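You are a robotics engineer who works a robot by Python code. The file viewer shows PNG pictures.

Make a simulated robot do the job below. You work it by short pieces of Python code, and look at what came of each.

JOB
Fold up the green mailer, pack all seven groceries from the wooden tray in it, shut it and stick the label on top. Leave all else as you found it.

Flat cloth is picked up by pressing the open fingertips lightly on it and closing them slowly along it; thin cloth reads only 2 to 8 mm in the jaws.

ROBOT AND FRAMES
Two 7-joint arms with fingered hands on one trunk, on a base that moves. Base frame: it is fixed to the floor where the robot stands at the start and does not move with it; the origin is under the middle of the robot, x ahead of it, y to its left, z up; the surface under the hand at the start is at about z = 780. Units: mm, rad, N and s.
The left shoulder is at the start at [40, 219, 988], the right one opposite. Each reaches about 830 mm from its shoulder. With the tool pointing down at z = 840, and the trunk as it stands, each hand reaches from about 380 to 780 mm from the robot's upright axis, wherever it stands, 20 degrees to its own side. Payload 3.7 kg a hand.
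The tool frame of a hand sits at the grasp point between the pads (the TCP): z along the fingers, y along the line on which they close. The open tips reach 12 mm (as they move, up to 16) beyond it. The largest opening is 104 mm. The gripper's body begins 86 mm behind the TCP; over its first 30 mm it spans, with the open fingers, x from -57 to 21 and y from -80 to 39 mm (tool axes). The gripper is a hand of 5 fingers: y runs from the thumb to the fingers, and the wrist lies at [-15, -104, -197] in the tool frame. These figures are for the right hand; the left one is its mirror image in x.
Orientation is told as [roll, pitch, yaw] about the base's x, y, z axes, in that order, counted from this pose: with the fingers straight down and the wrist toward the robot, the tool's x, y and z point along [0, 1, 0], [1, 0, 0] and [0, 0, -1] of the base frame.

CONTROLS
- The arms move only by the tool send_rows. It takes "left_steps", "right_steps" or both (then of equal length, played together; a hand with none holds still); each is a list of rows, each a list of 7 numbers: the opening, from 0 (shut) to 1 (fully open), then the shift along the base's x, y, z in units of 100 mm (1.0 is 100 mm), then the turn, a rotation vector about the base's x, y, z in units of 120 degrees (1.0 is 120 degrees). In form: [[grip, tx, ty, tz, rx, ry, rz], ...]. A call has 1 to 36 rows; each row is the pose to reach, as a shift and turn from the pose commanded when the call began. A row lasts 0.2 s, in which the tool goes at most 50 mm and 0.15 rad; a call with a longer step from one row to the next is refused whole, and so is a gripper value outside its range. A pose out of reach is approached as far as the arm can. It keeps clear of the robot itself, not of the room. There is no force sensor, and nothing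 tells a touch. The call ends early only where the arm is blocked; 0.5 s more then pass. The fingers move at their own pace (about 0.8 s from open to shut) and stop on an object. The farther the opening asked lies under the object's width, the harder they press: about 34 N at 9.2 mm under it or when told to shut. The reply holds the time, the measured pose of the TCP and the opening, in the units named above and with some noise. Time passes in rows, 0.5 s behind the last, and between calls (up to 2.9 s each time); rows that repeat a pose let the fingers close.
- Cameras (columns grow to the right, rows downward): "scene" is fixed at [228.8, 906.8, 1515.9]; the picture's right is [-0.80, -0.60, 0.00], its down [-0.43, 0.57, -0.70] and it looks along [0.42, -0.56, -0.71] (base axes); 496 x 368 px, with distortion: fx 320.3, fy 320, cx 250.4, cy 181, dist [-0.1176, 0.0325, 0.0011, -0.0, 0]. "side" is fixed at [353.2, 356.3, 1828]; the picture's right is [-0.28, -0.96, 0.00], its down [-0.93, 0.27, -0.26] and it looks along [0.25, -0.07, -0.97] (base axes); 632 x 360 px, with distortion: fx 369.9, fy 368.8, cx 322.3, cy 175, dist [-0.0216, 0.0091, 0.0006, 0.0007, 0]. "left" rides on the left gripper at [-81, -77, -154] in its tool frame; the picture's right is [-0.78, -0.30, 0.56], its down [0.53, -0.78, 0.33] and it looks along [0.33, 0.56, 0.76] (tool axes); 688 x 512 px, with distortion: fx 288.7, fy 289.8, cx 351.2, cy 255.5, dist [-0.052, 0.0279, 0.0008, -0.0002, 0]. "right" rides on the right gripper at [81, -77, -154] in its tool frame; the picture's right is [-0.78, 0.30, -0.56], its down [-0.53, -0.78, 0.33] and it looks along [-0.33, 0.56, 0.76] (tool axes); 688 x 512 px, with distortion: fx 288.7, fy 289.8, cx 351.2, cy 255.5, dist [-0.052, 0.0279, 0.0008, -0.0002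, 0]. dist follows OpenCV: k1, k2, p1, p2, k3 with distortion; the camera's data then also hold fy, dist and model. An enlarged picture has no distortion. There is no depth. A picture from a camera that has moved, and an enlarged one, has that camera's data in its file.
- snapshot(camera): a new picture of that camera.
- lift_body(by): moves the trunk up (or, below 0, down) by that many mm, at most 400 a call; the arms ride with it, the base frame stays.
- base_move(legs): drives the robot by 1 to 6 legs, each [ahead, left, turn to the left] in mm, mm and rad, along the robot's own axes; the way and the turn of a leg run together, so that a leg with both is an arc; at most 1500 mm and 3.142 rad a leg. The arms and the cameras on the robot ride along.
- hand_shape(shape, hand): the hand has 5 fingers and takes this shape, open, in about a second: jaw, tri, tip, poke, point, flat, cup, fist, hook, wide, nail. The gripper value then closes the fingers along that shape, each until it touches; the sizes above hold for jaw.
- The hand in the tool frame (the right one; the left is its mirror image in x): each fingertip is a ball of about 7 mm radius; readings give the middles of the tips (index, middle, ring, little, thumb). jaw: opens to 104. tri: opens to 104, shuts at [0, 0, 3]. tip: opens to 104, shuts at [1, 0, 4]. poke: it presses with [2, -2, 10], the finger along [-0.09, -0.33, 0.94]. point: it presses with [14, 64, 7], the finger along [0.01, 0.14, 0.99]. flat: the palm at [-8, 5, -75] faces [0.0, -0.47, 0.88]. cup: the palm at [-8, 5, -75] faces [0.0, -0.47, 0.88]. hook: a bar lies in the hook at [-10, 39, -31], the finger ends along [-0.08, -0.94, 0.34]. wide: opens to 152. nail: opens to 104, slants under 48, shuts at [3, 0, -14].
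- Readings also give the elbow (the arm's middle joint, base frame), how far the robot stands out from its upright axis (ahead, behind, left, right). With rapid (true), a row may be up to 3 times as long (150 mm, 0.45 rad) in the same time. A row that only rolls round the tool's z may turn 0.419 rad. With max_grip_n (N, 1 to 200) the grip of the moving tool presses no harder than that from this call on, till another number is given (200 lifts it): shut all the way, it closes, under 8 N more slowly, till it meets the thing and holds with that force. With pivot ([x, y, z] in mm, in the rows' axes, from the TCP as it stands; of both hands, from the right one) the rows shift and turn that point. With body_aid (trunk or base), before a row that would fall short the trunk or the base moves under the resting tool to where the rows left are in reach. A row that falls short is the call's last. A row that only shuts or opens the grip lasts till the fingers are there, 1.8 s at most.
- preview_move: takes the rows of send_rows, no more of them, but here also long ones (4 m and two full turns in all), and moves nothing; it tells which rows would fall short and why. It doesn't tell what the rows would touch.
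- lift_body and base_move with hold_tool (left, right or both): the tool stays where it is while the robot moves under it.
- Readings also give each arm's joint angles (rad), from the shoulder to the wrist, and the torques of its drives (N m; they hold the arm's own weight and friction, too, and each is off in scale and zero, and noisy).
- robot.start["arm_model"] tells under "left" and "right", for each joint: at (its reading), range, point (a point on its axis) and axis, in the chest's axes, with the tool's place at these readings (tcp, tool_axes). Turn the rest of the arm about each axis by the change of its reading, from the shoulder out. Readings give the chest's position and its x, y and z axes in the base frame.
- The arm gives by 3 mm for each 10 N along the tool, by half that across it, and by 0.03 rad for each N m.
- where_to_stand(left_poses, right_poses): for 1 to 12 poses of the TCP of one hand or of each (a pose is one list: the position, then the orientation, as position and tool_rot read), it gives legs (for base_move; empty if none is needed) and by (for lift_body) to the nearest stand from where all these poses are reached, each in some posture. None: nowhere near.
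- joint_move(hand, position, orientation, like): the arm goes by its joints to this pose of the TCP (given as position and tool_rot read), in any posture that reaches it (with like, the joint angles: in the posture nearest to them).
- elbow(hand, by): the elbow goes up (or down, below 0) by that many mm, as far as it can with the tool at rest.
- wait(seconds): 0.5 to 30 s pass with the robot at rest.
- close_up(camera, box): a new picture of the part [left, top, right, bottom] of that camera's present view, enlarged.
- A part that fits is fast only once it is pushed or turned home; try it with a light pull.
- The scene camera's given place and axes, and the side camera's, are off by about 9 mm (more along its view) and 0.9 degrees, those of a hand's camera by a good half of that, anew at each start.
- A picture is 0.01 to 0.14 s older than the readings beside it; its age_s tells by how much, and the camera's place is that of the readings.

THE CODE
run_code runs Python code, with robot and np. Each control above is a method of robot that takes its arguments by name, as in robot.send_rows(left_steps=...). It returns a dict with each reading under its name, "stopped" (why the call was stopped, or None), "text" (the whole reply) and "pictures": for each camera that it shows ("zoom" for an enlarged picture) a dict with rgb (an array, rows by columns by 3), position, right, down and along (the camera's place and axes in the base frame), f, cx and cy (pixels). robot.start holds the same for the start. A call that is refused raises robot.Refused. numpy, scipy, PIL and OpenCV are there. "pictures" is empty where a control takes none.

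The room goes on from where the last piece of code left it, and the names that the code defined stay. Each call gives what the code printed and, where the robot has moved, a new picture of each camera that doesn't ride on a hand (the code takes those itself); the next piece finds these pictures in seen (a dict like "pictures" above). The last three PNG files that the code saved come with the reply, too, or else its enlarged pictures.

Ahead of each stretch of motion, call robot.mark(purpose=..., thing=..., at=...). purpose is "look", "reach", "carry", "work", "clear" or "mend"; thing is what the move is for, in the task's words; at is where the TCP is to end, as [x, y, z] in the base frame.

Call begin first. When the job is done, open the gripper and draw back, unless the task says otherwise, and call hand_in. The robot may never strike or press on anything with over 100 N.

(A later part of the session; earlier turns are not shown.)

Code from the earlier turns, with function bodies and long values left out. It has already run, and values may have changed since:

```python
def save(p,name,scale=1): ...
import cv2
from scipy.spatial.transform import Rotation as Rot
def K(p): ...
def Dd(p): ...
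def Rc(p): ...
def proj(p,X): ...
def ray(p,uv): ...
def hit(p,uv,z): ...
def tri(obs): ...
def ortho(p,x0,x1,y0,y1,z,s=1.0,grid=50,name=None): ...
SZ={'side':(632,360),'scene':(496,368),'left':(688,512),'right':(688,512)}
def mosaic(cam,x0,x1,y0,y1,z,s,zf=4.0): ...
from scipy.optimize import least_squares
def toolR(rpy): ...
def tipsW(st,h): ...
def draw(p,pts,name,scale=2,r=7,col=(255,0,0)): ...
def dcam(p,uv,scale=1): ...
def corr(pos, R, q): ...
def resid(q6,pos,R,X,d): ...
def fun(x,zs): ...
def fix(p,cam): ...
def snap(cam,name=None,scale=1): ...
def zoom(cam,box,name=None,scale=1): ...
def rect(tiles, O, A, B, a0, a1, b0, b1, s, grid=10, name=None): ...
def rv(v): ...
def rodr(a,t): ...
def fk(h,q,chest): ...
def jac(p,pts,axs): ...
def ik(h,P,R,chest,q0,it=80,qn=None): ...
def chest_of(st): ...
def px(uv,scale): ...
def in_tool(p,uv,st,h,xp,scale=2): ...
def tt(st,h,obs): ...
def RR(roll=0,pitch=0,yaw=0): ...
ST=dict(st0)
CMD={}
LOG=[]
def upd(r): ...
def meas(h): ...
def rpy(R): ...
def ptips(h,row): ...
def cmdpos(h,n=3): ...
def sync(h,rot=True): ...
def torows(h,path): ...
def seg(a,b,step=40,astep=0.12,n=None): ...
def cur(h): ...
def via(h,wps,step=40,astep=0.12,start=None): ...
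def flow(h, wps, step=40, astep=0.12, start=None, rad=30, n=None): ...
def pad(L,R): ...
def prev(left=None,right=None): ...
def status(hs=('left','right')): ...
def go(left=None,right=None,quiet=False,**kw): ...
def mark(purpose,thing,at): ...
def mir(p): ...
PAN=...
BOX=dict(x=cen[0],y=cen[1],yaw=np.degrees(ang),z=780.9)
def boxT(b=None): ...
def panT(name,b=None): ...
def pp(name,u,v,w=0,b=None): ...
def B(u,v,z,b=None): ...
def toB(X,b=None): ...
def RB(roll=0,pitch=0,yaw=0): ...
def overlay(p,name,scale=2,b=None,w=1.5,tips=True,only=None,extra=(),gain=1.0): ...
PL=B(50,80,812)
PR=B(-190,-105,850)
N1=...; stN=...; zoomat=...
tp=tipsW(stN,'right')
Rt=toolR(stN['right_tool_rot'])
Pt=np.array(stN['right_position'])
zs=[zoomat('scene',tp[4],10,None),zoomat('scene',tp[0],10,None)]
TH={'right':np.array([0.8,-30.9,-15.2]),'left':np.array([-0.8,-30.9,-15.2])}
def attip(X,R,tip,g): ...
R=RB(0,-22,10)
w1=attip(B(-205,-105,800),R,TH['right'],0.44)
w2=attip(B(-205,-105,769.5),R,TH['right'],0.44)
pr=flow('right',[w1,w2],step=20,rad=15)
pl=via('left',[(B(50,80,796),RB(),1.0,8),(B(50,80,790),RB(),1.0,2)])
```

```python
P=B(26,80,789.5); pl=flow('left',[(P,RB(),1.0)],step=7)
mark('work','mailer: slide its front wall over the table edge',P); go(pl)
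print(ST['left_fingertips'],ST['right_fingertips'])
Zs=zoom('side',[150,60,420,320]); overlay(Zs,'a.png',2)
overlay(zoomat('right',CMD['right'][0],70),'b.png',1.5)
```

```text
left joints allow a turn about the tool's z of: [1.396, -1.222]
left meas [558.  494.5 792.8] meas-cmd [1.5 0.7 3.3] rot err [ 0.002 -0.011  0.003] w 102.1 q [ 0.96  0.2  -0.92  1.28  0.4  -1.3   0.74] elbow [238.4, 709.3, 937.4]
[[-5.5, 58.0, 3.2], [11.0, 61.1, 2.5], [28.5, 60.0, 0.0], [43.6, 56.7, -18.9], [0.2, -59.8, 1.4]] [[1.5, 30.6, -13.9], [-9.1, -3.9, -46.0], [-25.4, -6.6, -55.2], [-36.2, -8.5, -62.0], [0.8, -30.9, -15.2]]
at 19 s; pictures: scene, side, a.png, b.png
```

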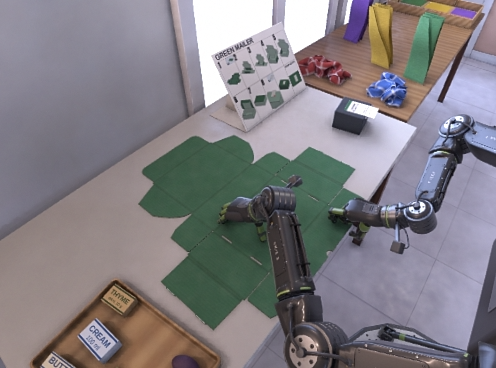

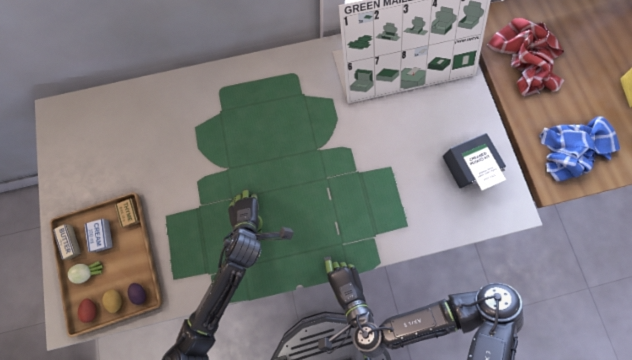

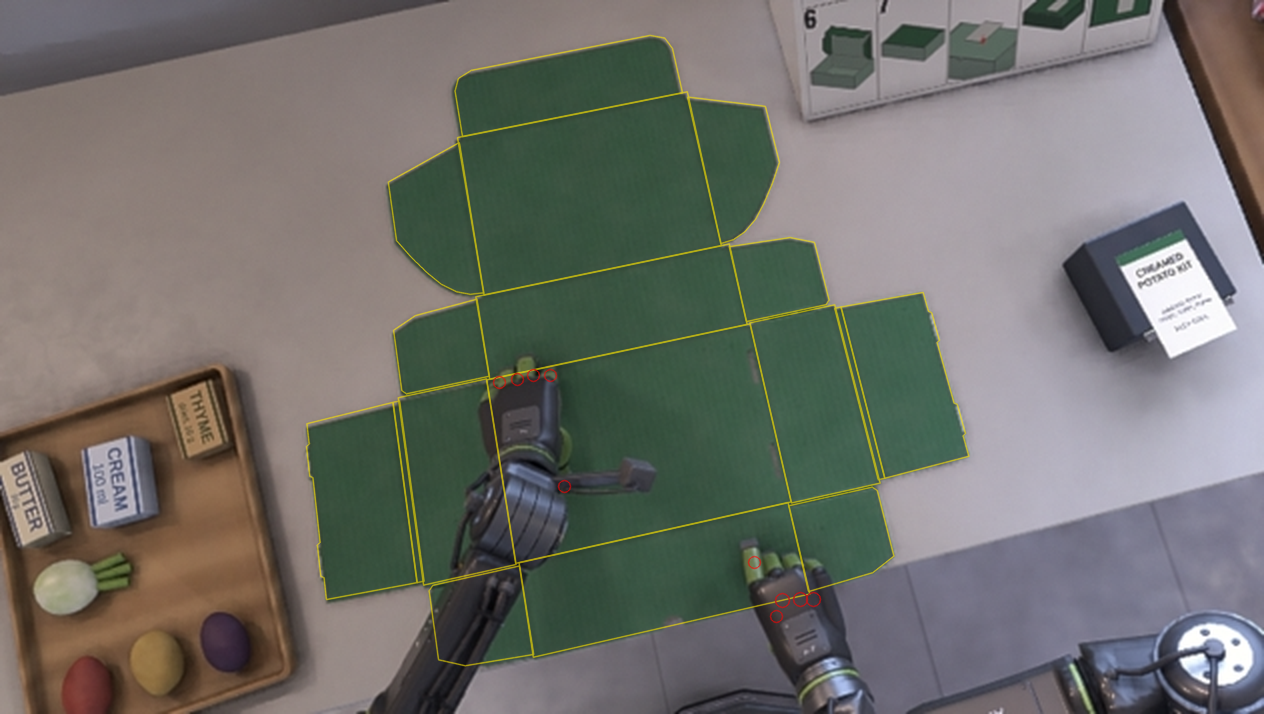

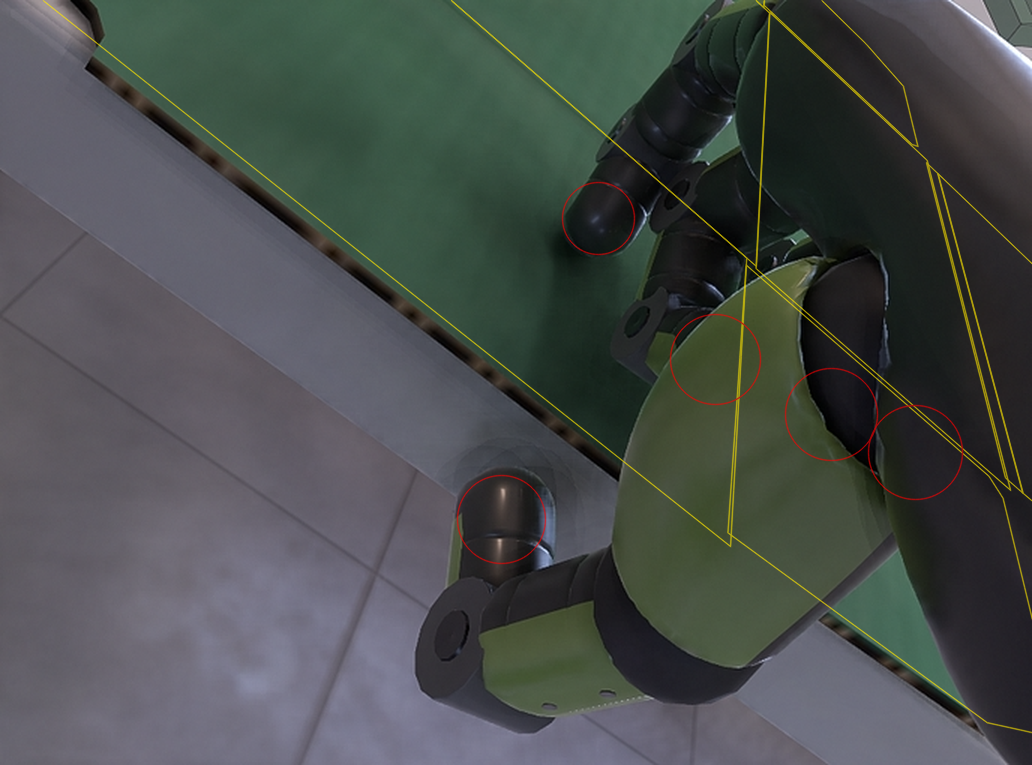

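```python
def greenness(p):
    a=cv2.GaussianBlur(p['rgb'].astype('float32'),(0,0),0.7); return (a[...,1]-0.5*(a[...,0]+a[...,2]))/(a.sum(2)+30)
def fit_outline(pics,panels,params,b0=None,rng=(6,3,1.5),verbose=True):
    b=dict(b0 or BOX); G=[greenness(p) for p in pics]; V=[p['rgb'].astype('float32').mean(2) for p in pics]
    from scipy.ndimage import map_coordinates
    for rg in rng:
        M=[]
        for p,g,val in zip(pics,G,V):
            H,W=g.shape
            for n in panels:
                poly=PAN[n][3]
                for a,c in zip(poly,poly[1:]+poly[:1]):
                    a=np.array(a,float);c=np.array(c,float);Ln=np.linalg.norm(c-a)
                    if Ln<15: continue
                    for s in np.arange(5,Ln-4,6)/Ln:
                        m=a+(c-a)*s; X=pp(n,*m,1.5,b); X2=pp(n,*(m+(c-a)/Ln),1.5,b); q,q2=proj(p,[X,X2]); t=q2-q
                        if np.linalg.norm(t)<1e-3 or not(8<q[0]<W-8 and 8<q[1]<H-8): continue
                        nn=np.array([-t[1],t[0]])/np.linalg.norm(t); ppm=p['f']/((X-p['position'])@Rc(p)[2])
                        if nn@(proj(p,pp(n,*np.mean(poly,0),1.5,b))[0]-q)>0: nn=-nn
                        ds=np.arange(-rg*ppm-3,rg*ppm+3,0.25); L=q+ds[:,None]*nn
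                        pr=map_coordinates(g,[L[:,1],L[:,0]],order=1,mode='nearest'); pv=map_coordinates(val,[L[:,1],L[:,0]],order=1,mode='nearest')
                        gi,go_=pr[:4].mean(),pr[-4:].mean()
                        if gi<0.06 or go_>0.02 or pv[-4:].mean()<95: continue
                        k=np.argmax(pr<0.5*(gi+go_)); M.append((p,n,m,q+ds[k]*nn,nn,ppm))
        def f(x):
            bb=dict(b); bb.update(zip(params,x)); return np.array([(proj(p,pp(n,*m,1.5,bb))[0]-q)@nn/ppm for p,n,m,q,nn,ppm in M]+[1e-3*(xx-b.get(k,0)) for k,xx in zip(params,x)])
        s=least_squares(f,[b.get(k,0) for k in params],loss='soft_l1',f_scale=0.5); b.update(zip(params,map(float,s.x)))
    if verbose: print(len(M),'pts, med res',np.median(np.abs(s.fun)).round(2),{k:round(b[k],1) for k in params})
    return b
BOX=fit_outline([Zs],list(PAN),['x','y','yaw'])
S=zoom('side',[170,245,450,330]); save(S,'a.png',2)
im=rect([zoom('side',[290,240,400,300]),S],B(0,0,780),boxT()[1][:,0],boxT()[1][:,1],-215,-150,-290,20,4,10,'b.png')
```

```text
352 pts, med res 0.94 {'x': 522.9, 'y': 416.7, 'yaw': -3.3}
at 19 s; pictures: a.png, b.png
```

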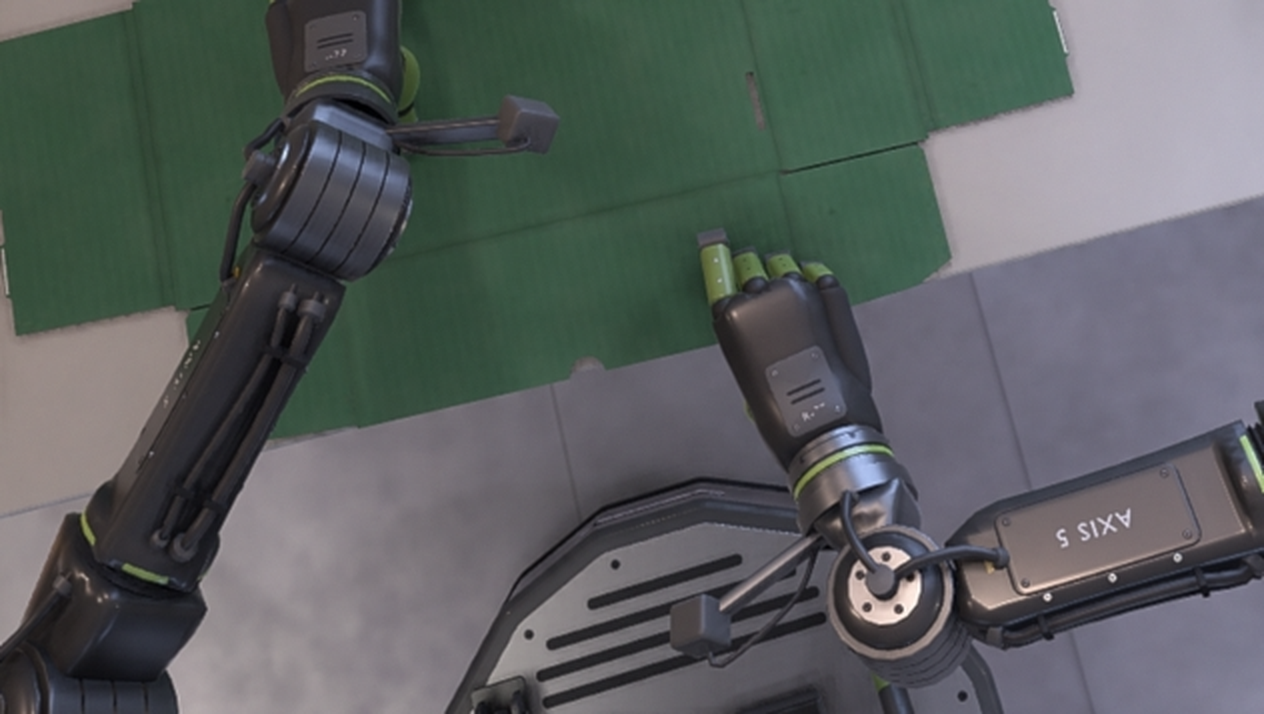

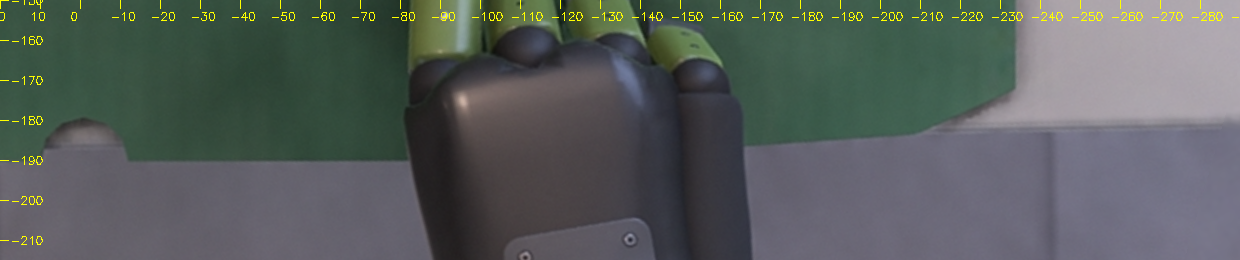

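```python
def arcF(th,r,off=9.2):
    t=np.radians(th); return -96.7-r*np.cos(t)-off*np.sin(t), 781.2+r*np.sin(t)-off*np.cos(t)
R=RB(0,-22,10); T=TH['right']
pts=[(-198,769.5),(-194,770),(-193.7,775),(-193.5,780.5),(-191.8,786),(-187,792.5),arcF(20,86),arcF(28,85),arcF(35,84)]
pr=[attip(B(u,-105,z),R,T,0.44) for u,z in pts]
if prev(None,pr):
    mark('work','front wall of the mailer: fold up',pr[-1][0]); go(None,pr); status(['left'])
    print(ST['right_fingertips'])
    b=dict(BOX,front=35)
    overlay(zoomat('right',CMD['right'][0],90),'a.png',1.5,b=b); Zs=zoom('side',[150,60,420,320]); overlay(Zs,'b.png',2,b=b)
```

```text
every row is in reach
right joints allow a turn about the tool's z of: [1.396, -1.222]
right meas [379.  323.5 816.9] meas-cmd [-1.5 -1.5 -2.4] rot err [ 0.002 -0.002  0.001] w 44.7 q [ 1.19  0.83 -1.76  2.3   0.01 -1.35  1.64] elbow [182.9, 5.9, 1019.7]
left meas [558.4 492.7 796.6] meas-cmd [ 1.9 -1.1  7.1] rot err [0.001 0.002 0.004] w 96.3 q [ 0.97  0.19 -0.92  1.26  0.41 -1.31  0.73] elbow [240.7, 709.1, 942.7]
[[1.5, 30.6, -13.9], [-9.1, -3.9, -46.0], [-25.4, -6.6, -55.2], [-36.2, -8.5, -62.0], [-0.9, -30.1, -15.3]]
at 22 s; pictures: scene, side, a.png, b.png
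```

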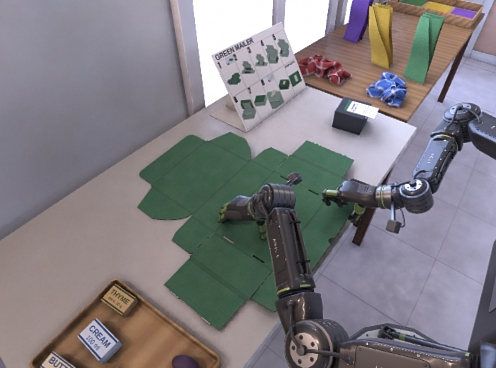

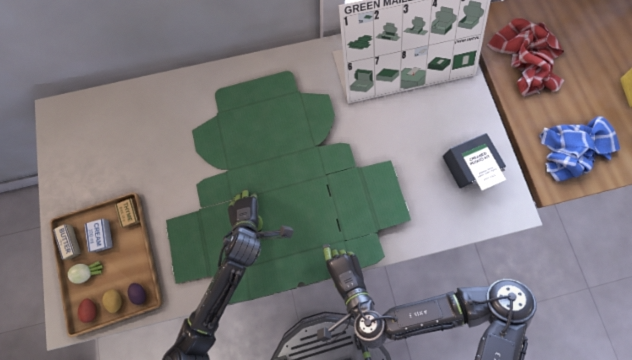

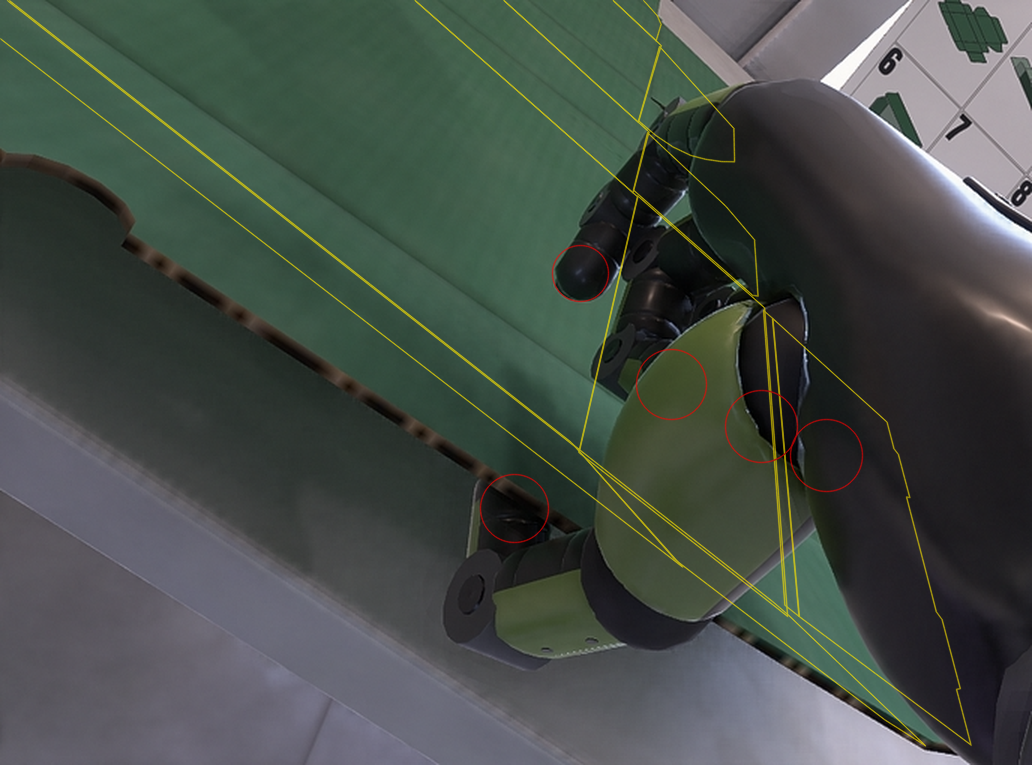

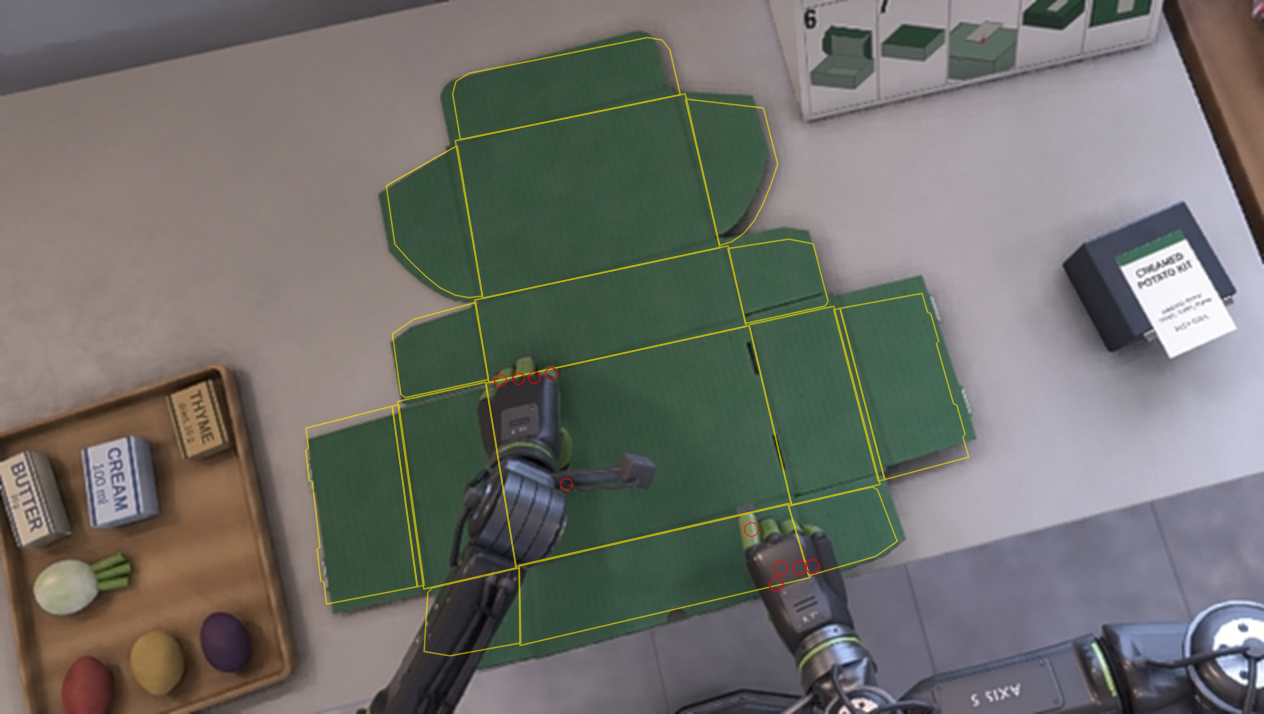

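```python
Zc=zoom('scene',[130,125,380,340]); Zr=snap('right'); Zl=snap('left')
b=dict(BOX,front=12,roll=-4,pitch=1,z=791,outl=4,yaw=-1.5)
b=fit_outline([Zs,Zc,Zr,Zl],list(PAN),['x','y','z','yaw','roll','pitch','front','outl','outr','back','lid','inl','inr','efl','efr'],b,rng=(12,8,4,2))
overlay(Zc,'a.png',2.4,b=b); overlay(Zs,'b.png',2,b=b); overlay(Zl,'c.png',1.8,b=b)
print(ST['left_fingertips'],toB(tipsW(ST,'left')).round(1))
for l in LOG[-4:]: print(l['left_joint torques'],l['right_joint torques'])
```

```text
788 pts, med res 0.41 {'x': 523.4, 'y': 412.9, 'z': 790.1, 'yaw': -1.1, 'roll': -2.1, 'pitch': 1.2, 'front': 20.2, 'outl': 1.3, 'outr': -1.3, 'back': 1.5, 'lid': -1.0, 'inl': -0.1, 'inr': 2.9, 'efl': -1.9, 'efr': -0.4}
[[-5.5, 58.0, 3.2], [12.3, 58.1, 3.9], [28.5, 60.0, 0.0], [43.6, 56.7, -18.9], [-1.1, -59.1, 0.9]] [[ 89.   72.4 793.3]
 [ 89.1  90.2 792.6]
 [ 91.  106.4 796.5]
 [ 87.8 121.5 815.4]
 [-28.1  77.  795.8]]
[16.15, -1.12, 5.19, 4.24, -0.48, 0.46, 0.09] [9.75, 0.98, 4.68, 2.31, -1.01, -0.21, 0.12]
[13.39, -0.82, 3.73, 3.2, -0.19, 0.24, 0.06] [9.57, 1.56, 4.73, 3.43, -0.95, -0.39, 0.09]
[11.83, -1.56, 3.48, 3.19, 0.22, -0.25, 0.02] [10.12, 1.95, 4.25, 3.4, -0.99, -0.26, 0.12]
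[8.89, -0.7, 1.99, 1.27, 0.22, -0.7, -0.24] [13.93, 1.01, 7.33, 2.47, -2.1, -0.02, 0.18]
at 24 s; pictures: a.png, b.png, c.png
```

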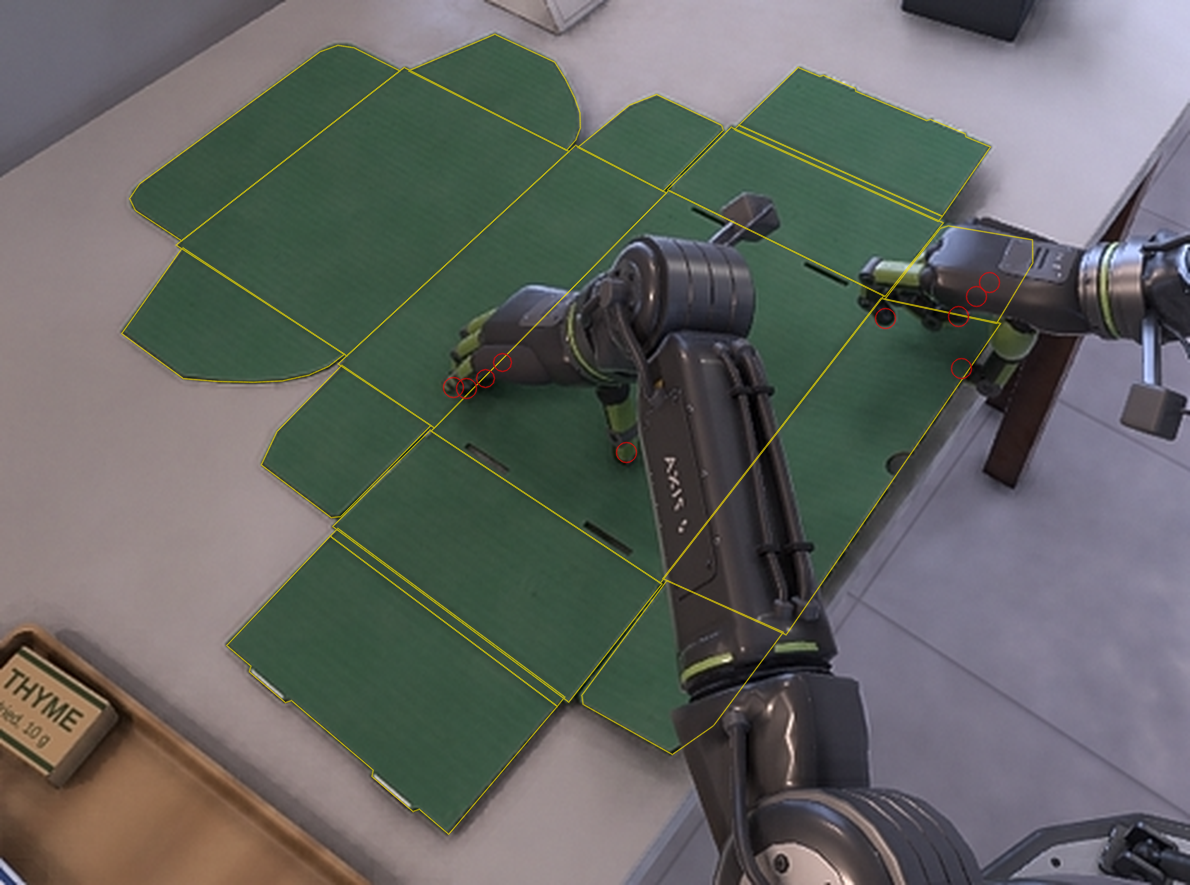

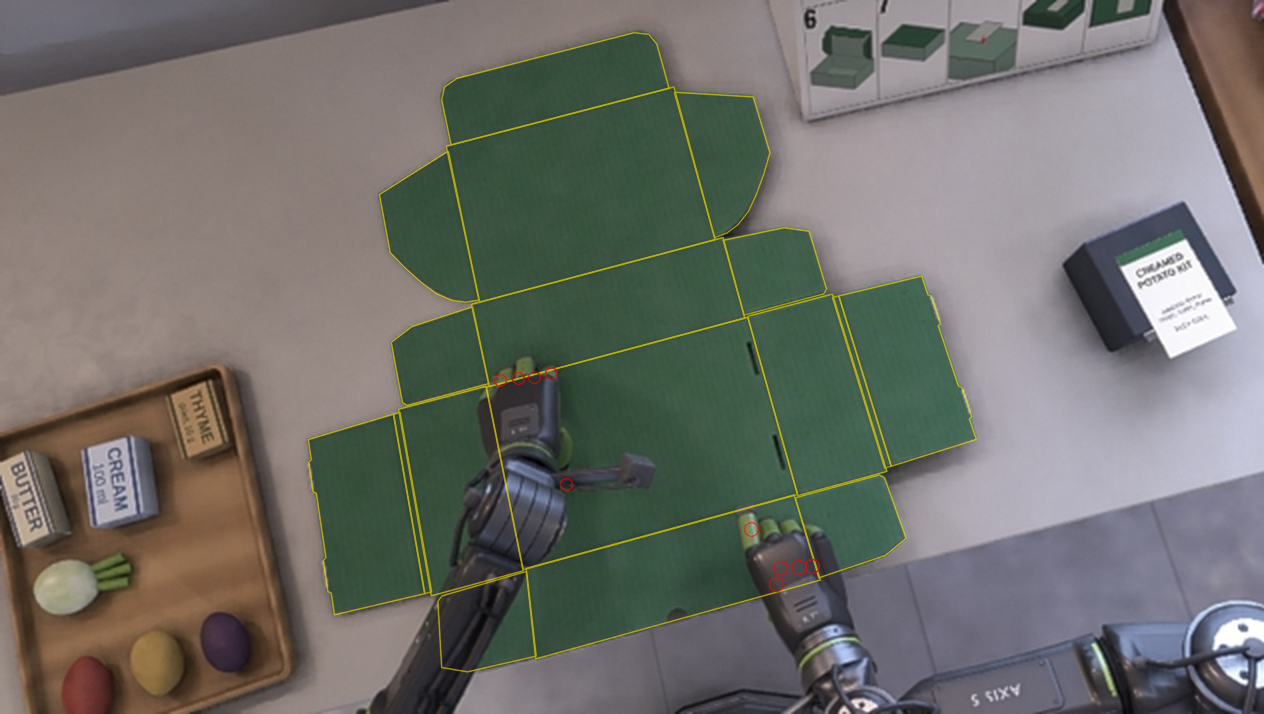

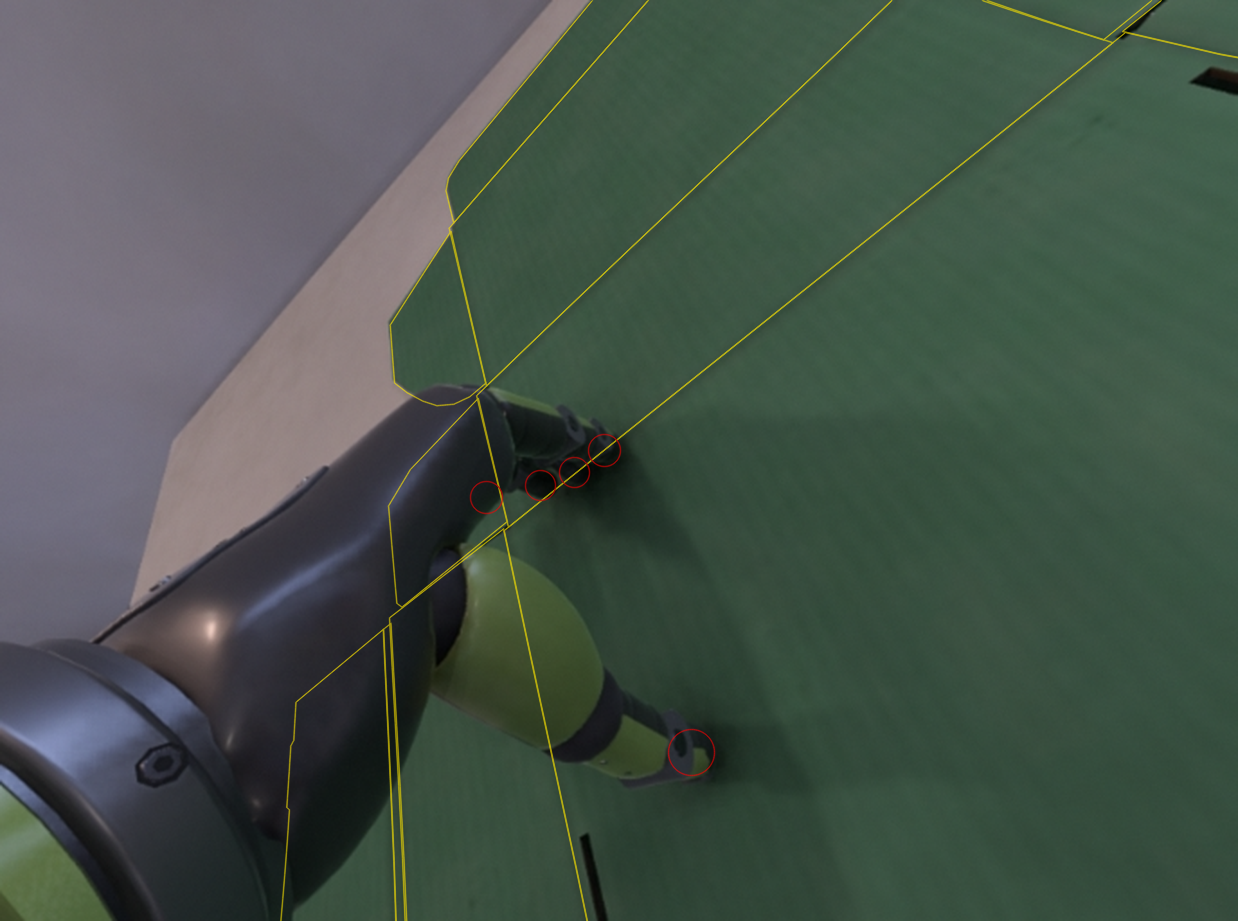

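```python
def inpan(name,X,b=None):
    t,R=panT(name,b); return (np.array(X)-t)@R
print('thumb in front panel',inpan('front',tipsW(ST,'right')[4],b).round(1))
BOX=dict(x=b['x'],y=b['y'],yaw=b['yaw'],z=781.2)
print(toB(tipsW(ST,'right')[4]).round(1))
P0,R0=CMD['left']; pl=via('left',[(P0-[0,0,7],R0,1.0,2.4)])
v0=toB(CMD['right'][0]+CMD['right'][1]@T)[1]; print(v0,toB(CMD['right'][0]+CMD['right'][1]@T))
Ra=CMD['right'][1]; Rb2=RB(0,-12,8)
ths=[36,40,47,54,60]; rs=[87,87,86,85,85]
pr=[cur('right')]*2
for i,(th,r) in enumerate(zip(ths,rs)):
    u,z=arcF(th,r); s=(i+1)/len(ths); Rr=rv(Rot.from_matrix(Rb2@Ra.T).as_rotvec()*s)@Ra; pr.append(attip(B(u,v0,z),Rr,T,0.44))
print([toB(p[0]+p[1]@T).round(1) for p in pr])
```

```text
thumb in front panel [-179.3  -98.6   -6.4]
[-175.9  -97.7  819.7]
-94.58533343739245 [-175.29663258  -94.58533344  821.84422185]
[array([-175.3,  -94.6,  821.8]), array([-175.3,  -94.6,  821.8]), array([-172.5,  -94.6,  824.9]), array([-169.3,  -94.6,  830.1]), array([-162.1,  -94.6,  837.8]), array([-154.1,  -94.6,  844.6]), array([-147.2,  -94.6,  850.2])]
at 24 s; pictures: none, as the robot has not moved
```

```python
ths=[37,43,50,57,62]
pr=[cur('right')]*2
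for i,th in enumerate(ths):
    u,z=arcF(th,83); s=(i+1)/len(ths); Rr=rv(Rot.from_matrix(Rb2@Ra.T).as_rotvec()*s)@Ra; pr.append(attip(B(u,v0,z),Rr,T,0.44))
if prev(pl,pr):
    mark('work','front wall of the mailer: fold up',pr[-1][0]); go(pl,pr)
    print(ST['left_fingertips'],ST['right_fingertips'],ST['left_joint torques'],ST['right_joint torques'])
    def look(b,params,rng=(10,6,3,1.5),panels=None,names=('a.png','b.png'),hand=True):
        global Zs,Zc,Zr,Zl
        Zs=zoom('side',[150,60,420,320]);Zc=zoom('scene',[130,95,380,340]); Zr=snap('right'); Zl=snap('left')
        if params: b=fit_outline([Zs,Zc]+([Zr,Zl] if hand else []),panels or list(PAN),params,b,rng=rng)
        overlay(Zc,names[0],2.4,b=b); overlay(Zs,names[1],2,b=b); return b
    b=look(dict(BOX,front=60),['x','y','z','yaw','roll','pitch','front'])
    overlay(Zr,'c.png',1.8,b=b); print(inpan('front',tipsW(ST,'right')[4],b).round(1))
```

```text
every row is in reach
left joints allow a turn about the tool's z of: [1.396, -1.222]|right joints allow a turn about the tool's z of: [1.745, -0.873]
left meas [557.9 491.4 793. ] meas-cmd [ 1.4 -2.4 10.5] rot err [ 0.004 -0.01   0.005] w 94.1 q [ 0.96  0.2  -0.92  1.27  0.4  -1.3   0.74] elbow [239.0, 706.8, 939.5]
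right meas [410.4 323.4 841.1] meas-cmd [-0.7 -1.  -0.6] rot err [ 0.001 -0.001 -0.003] w 45.7 q [ 1.36  0.8  -1.68  2.17  0.43 -1.27  1.48] elbow [200.1, 9.6, 1054.1]
[[-5.6, 59.3, 2.9], [12.0, 60.0, 4.0], [28.5, 60.0, 0.0], [43.6, 56.7, -18.9], [-1.1, -57.7, 1.4]] [[1.5, 30.6, -13.9], [-9.1, -3.9, -46.0], [-25.4, -6.6, -55.2], [-36.2, -8.5, -62.0], [1.8, -30.9, -13.7]] [6.81, -0.46, 1.15, 1.26, 0.58, -0.32, -0.11] [15.21, -0.29, 7.95, 1.07, -1.62, 0.33, 0.23]
756 pts, med res 0.45 {'x': 525.1, 'y': 412.2, 'z': 781.5, 'yaw': -0.5, 'roll': 0.2, 'pitch': 0.2, 'front': 57.4}
[-179.8  -92.    -6.8]
at 29 s; pictures: scene, side, a.png, b.png, c.png
```

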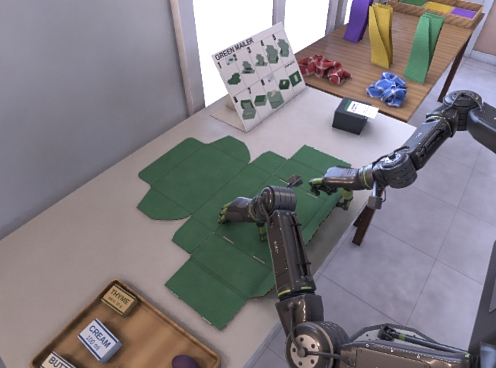

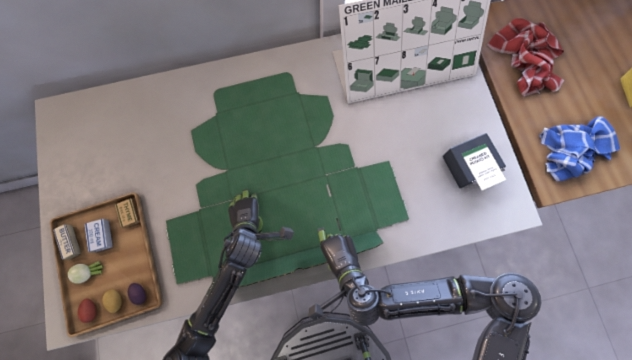

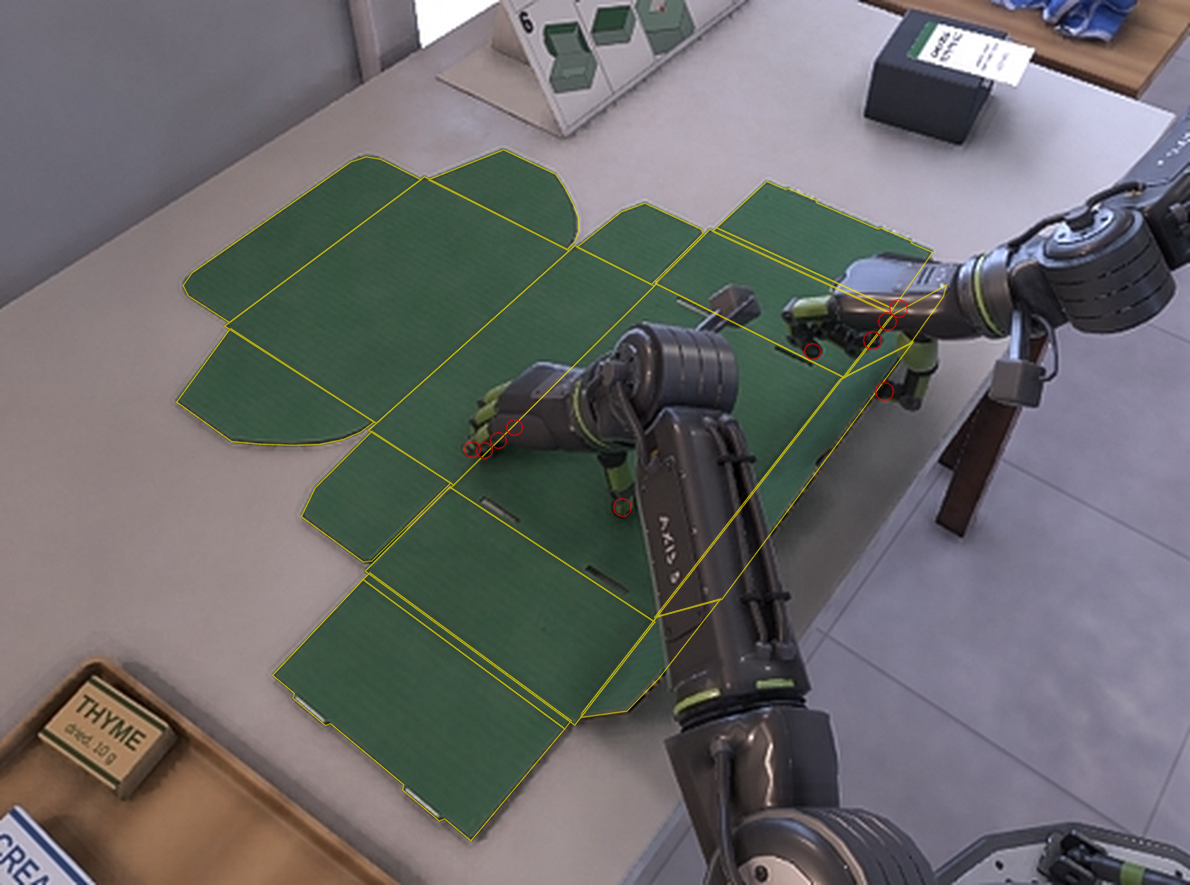

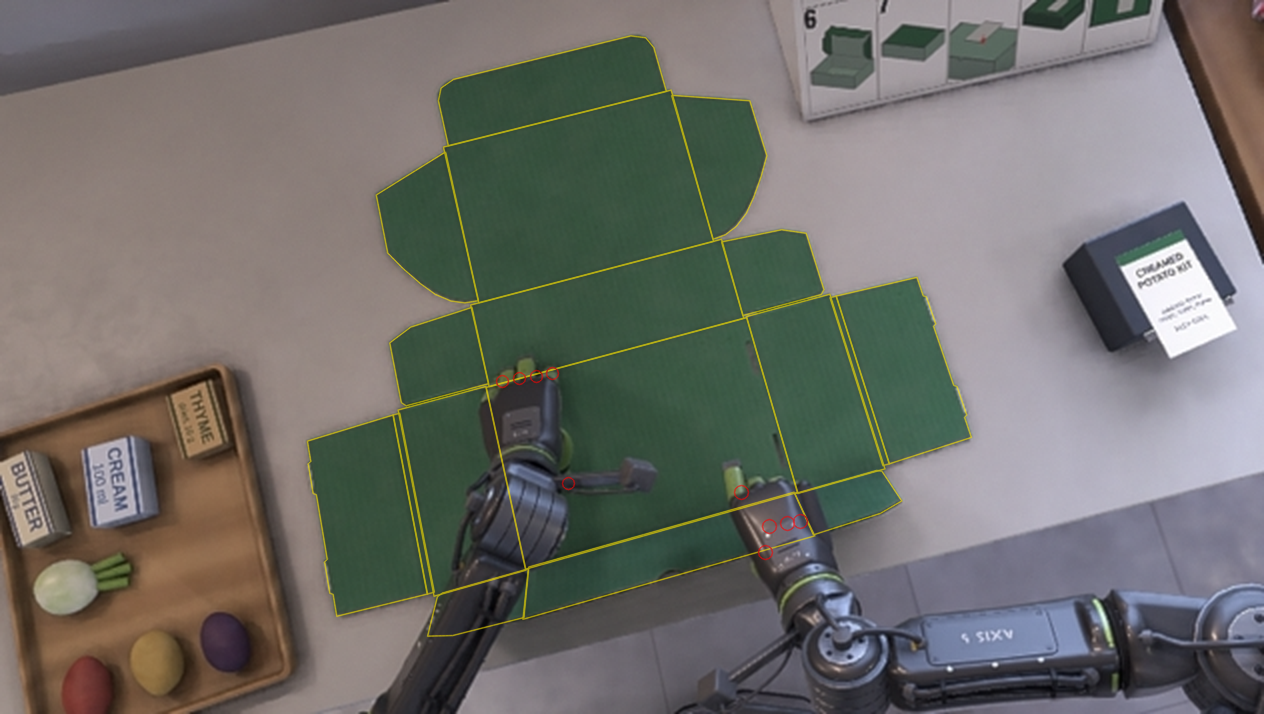

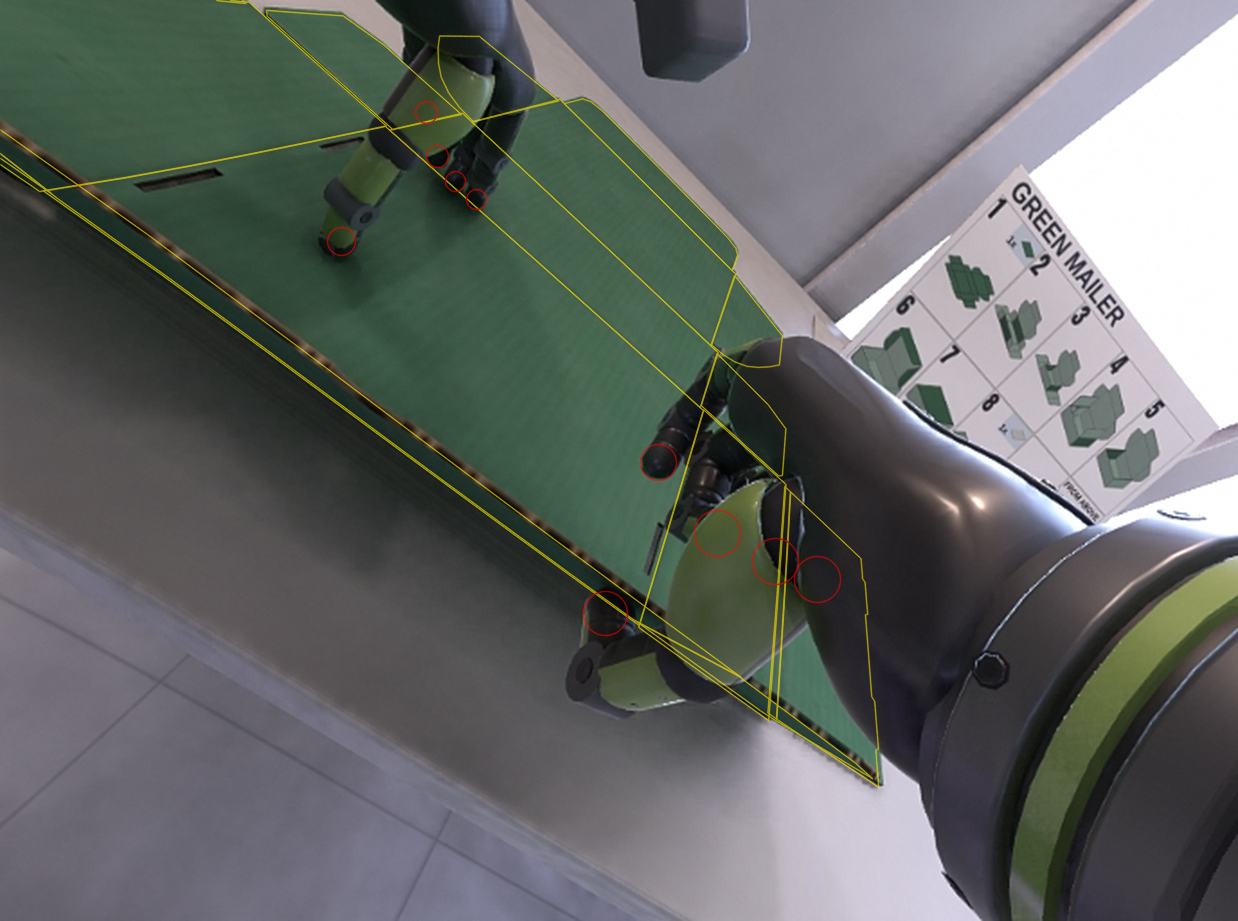

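```python
BOX=dict(x=b['x'],y=b['y'],yaw=b['yaw'],z=781.2)
v0=toB(CMD['right'][0]+CMD['right'][1]@T)[1]; Rf=CMD['right'][1]
def arcF_path(ths,r=82): return [attip(B(arcF(th,r)[0],v0,arcF(th,r)[1]),Rf,T,0.44) for th in ths]
pr=arcF_path([66,74,83,92,101,109,116,120])
if prev(None,pr):
    mark('work','front wall of the mailer: fold up',pr[-1][0]); go(None,pr); status(['left'])
    print(ST['right_fingertips'],ST['left_joint torques'],ST['right_joint torques'])
    b=look(dict(BOX,front=118),['x','y','z','yaw','roll','pitch','front'])
    overlay(Zr,'c.png',1.8,b=b); print(inpan('front',tipsW(ST,'right')[4],b).round(1))
```

```text
every row is in reach
right joints allow a turn about the tool's z of: [2.269, -0.698]
right meas [494.4 322.8 849.8] meas-cmd [ 0.5 -0.8  1.4] rot err [ 0.001  0.001 -0.004] w 45.1 q [ 1.4   0.71 -1.64  1.86  0.56 -1.09  1.32] elbow [220.7, 32.1, 1063.6]
left meas [558.8 493.3 792.3] meas-cmd [ 2.3 -0.5  9.8] rot err [ 0.003 -0.017  0.008] w 93.1 q [ 0.96  0.2  -0.92  1.27  0.39 -1.29  0.74] elbow [236.4, 708.6, 941.6]
[[1.5, 30.6, -13.9], [-9.1, -3.9, -46.0], [-25.4, -6.6, -55.2], [-36.2, -8.5, -62.0], [0.4, -30.2, -14.6]] [6.62, -0.58, 0.9, 1.48, 0.89, -0.89, -0.31] [15.41, 0.08, 7.25, 0.27, -1.34, 0.06, 0.16]
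768 pts, med res 0.47 {'x': 527.3, 'y': 410.7, 'z': 781.0, 'yaw': 0.3, 'roll': 0.1, 'pitch': 0.1, 'front': 90.6}
[-173.8  -90.8   29.8]
at 33 s; pictures: scene, side, a.png, b.png, c.png
```

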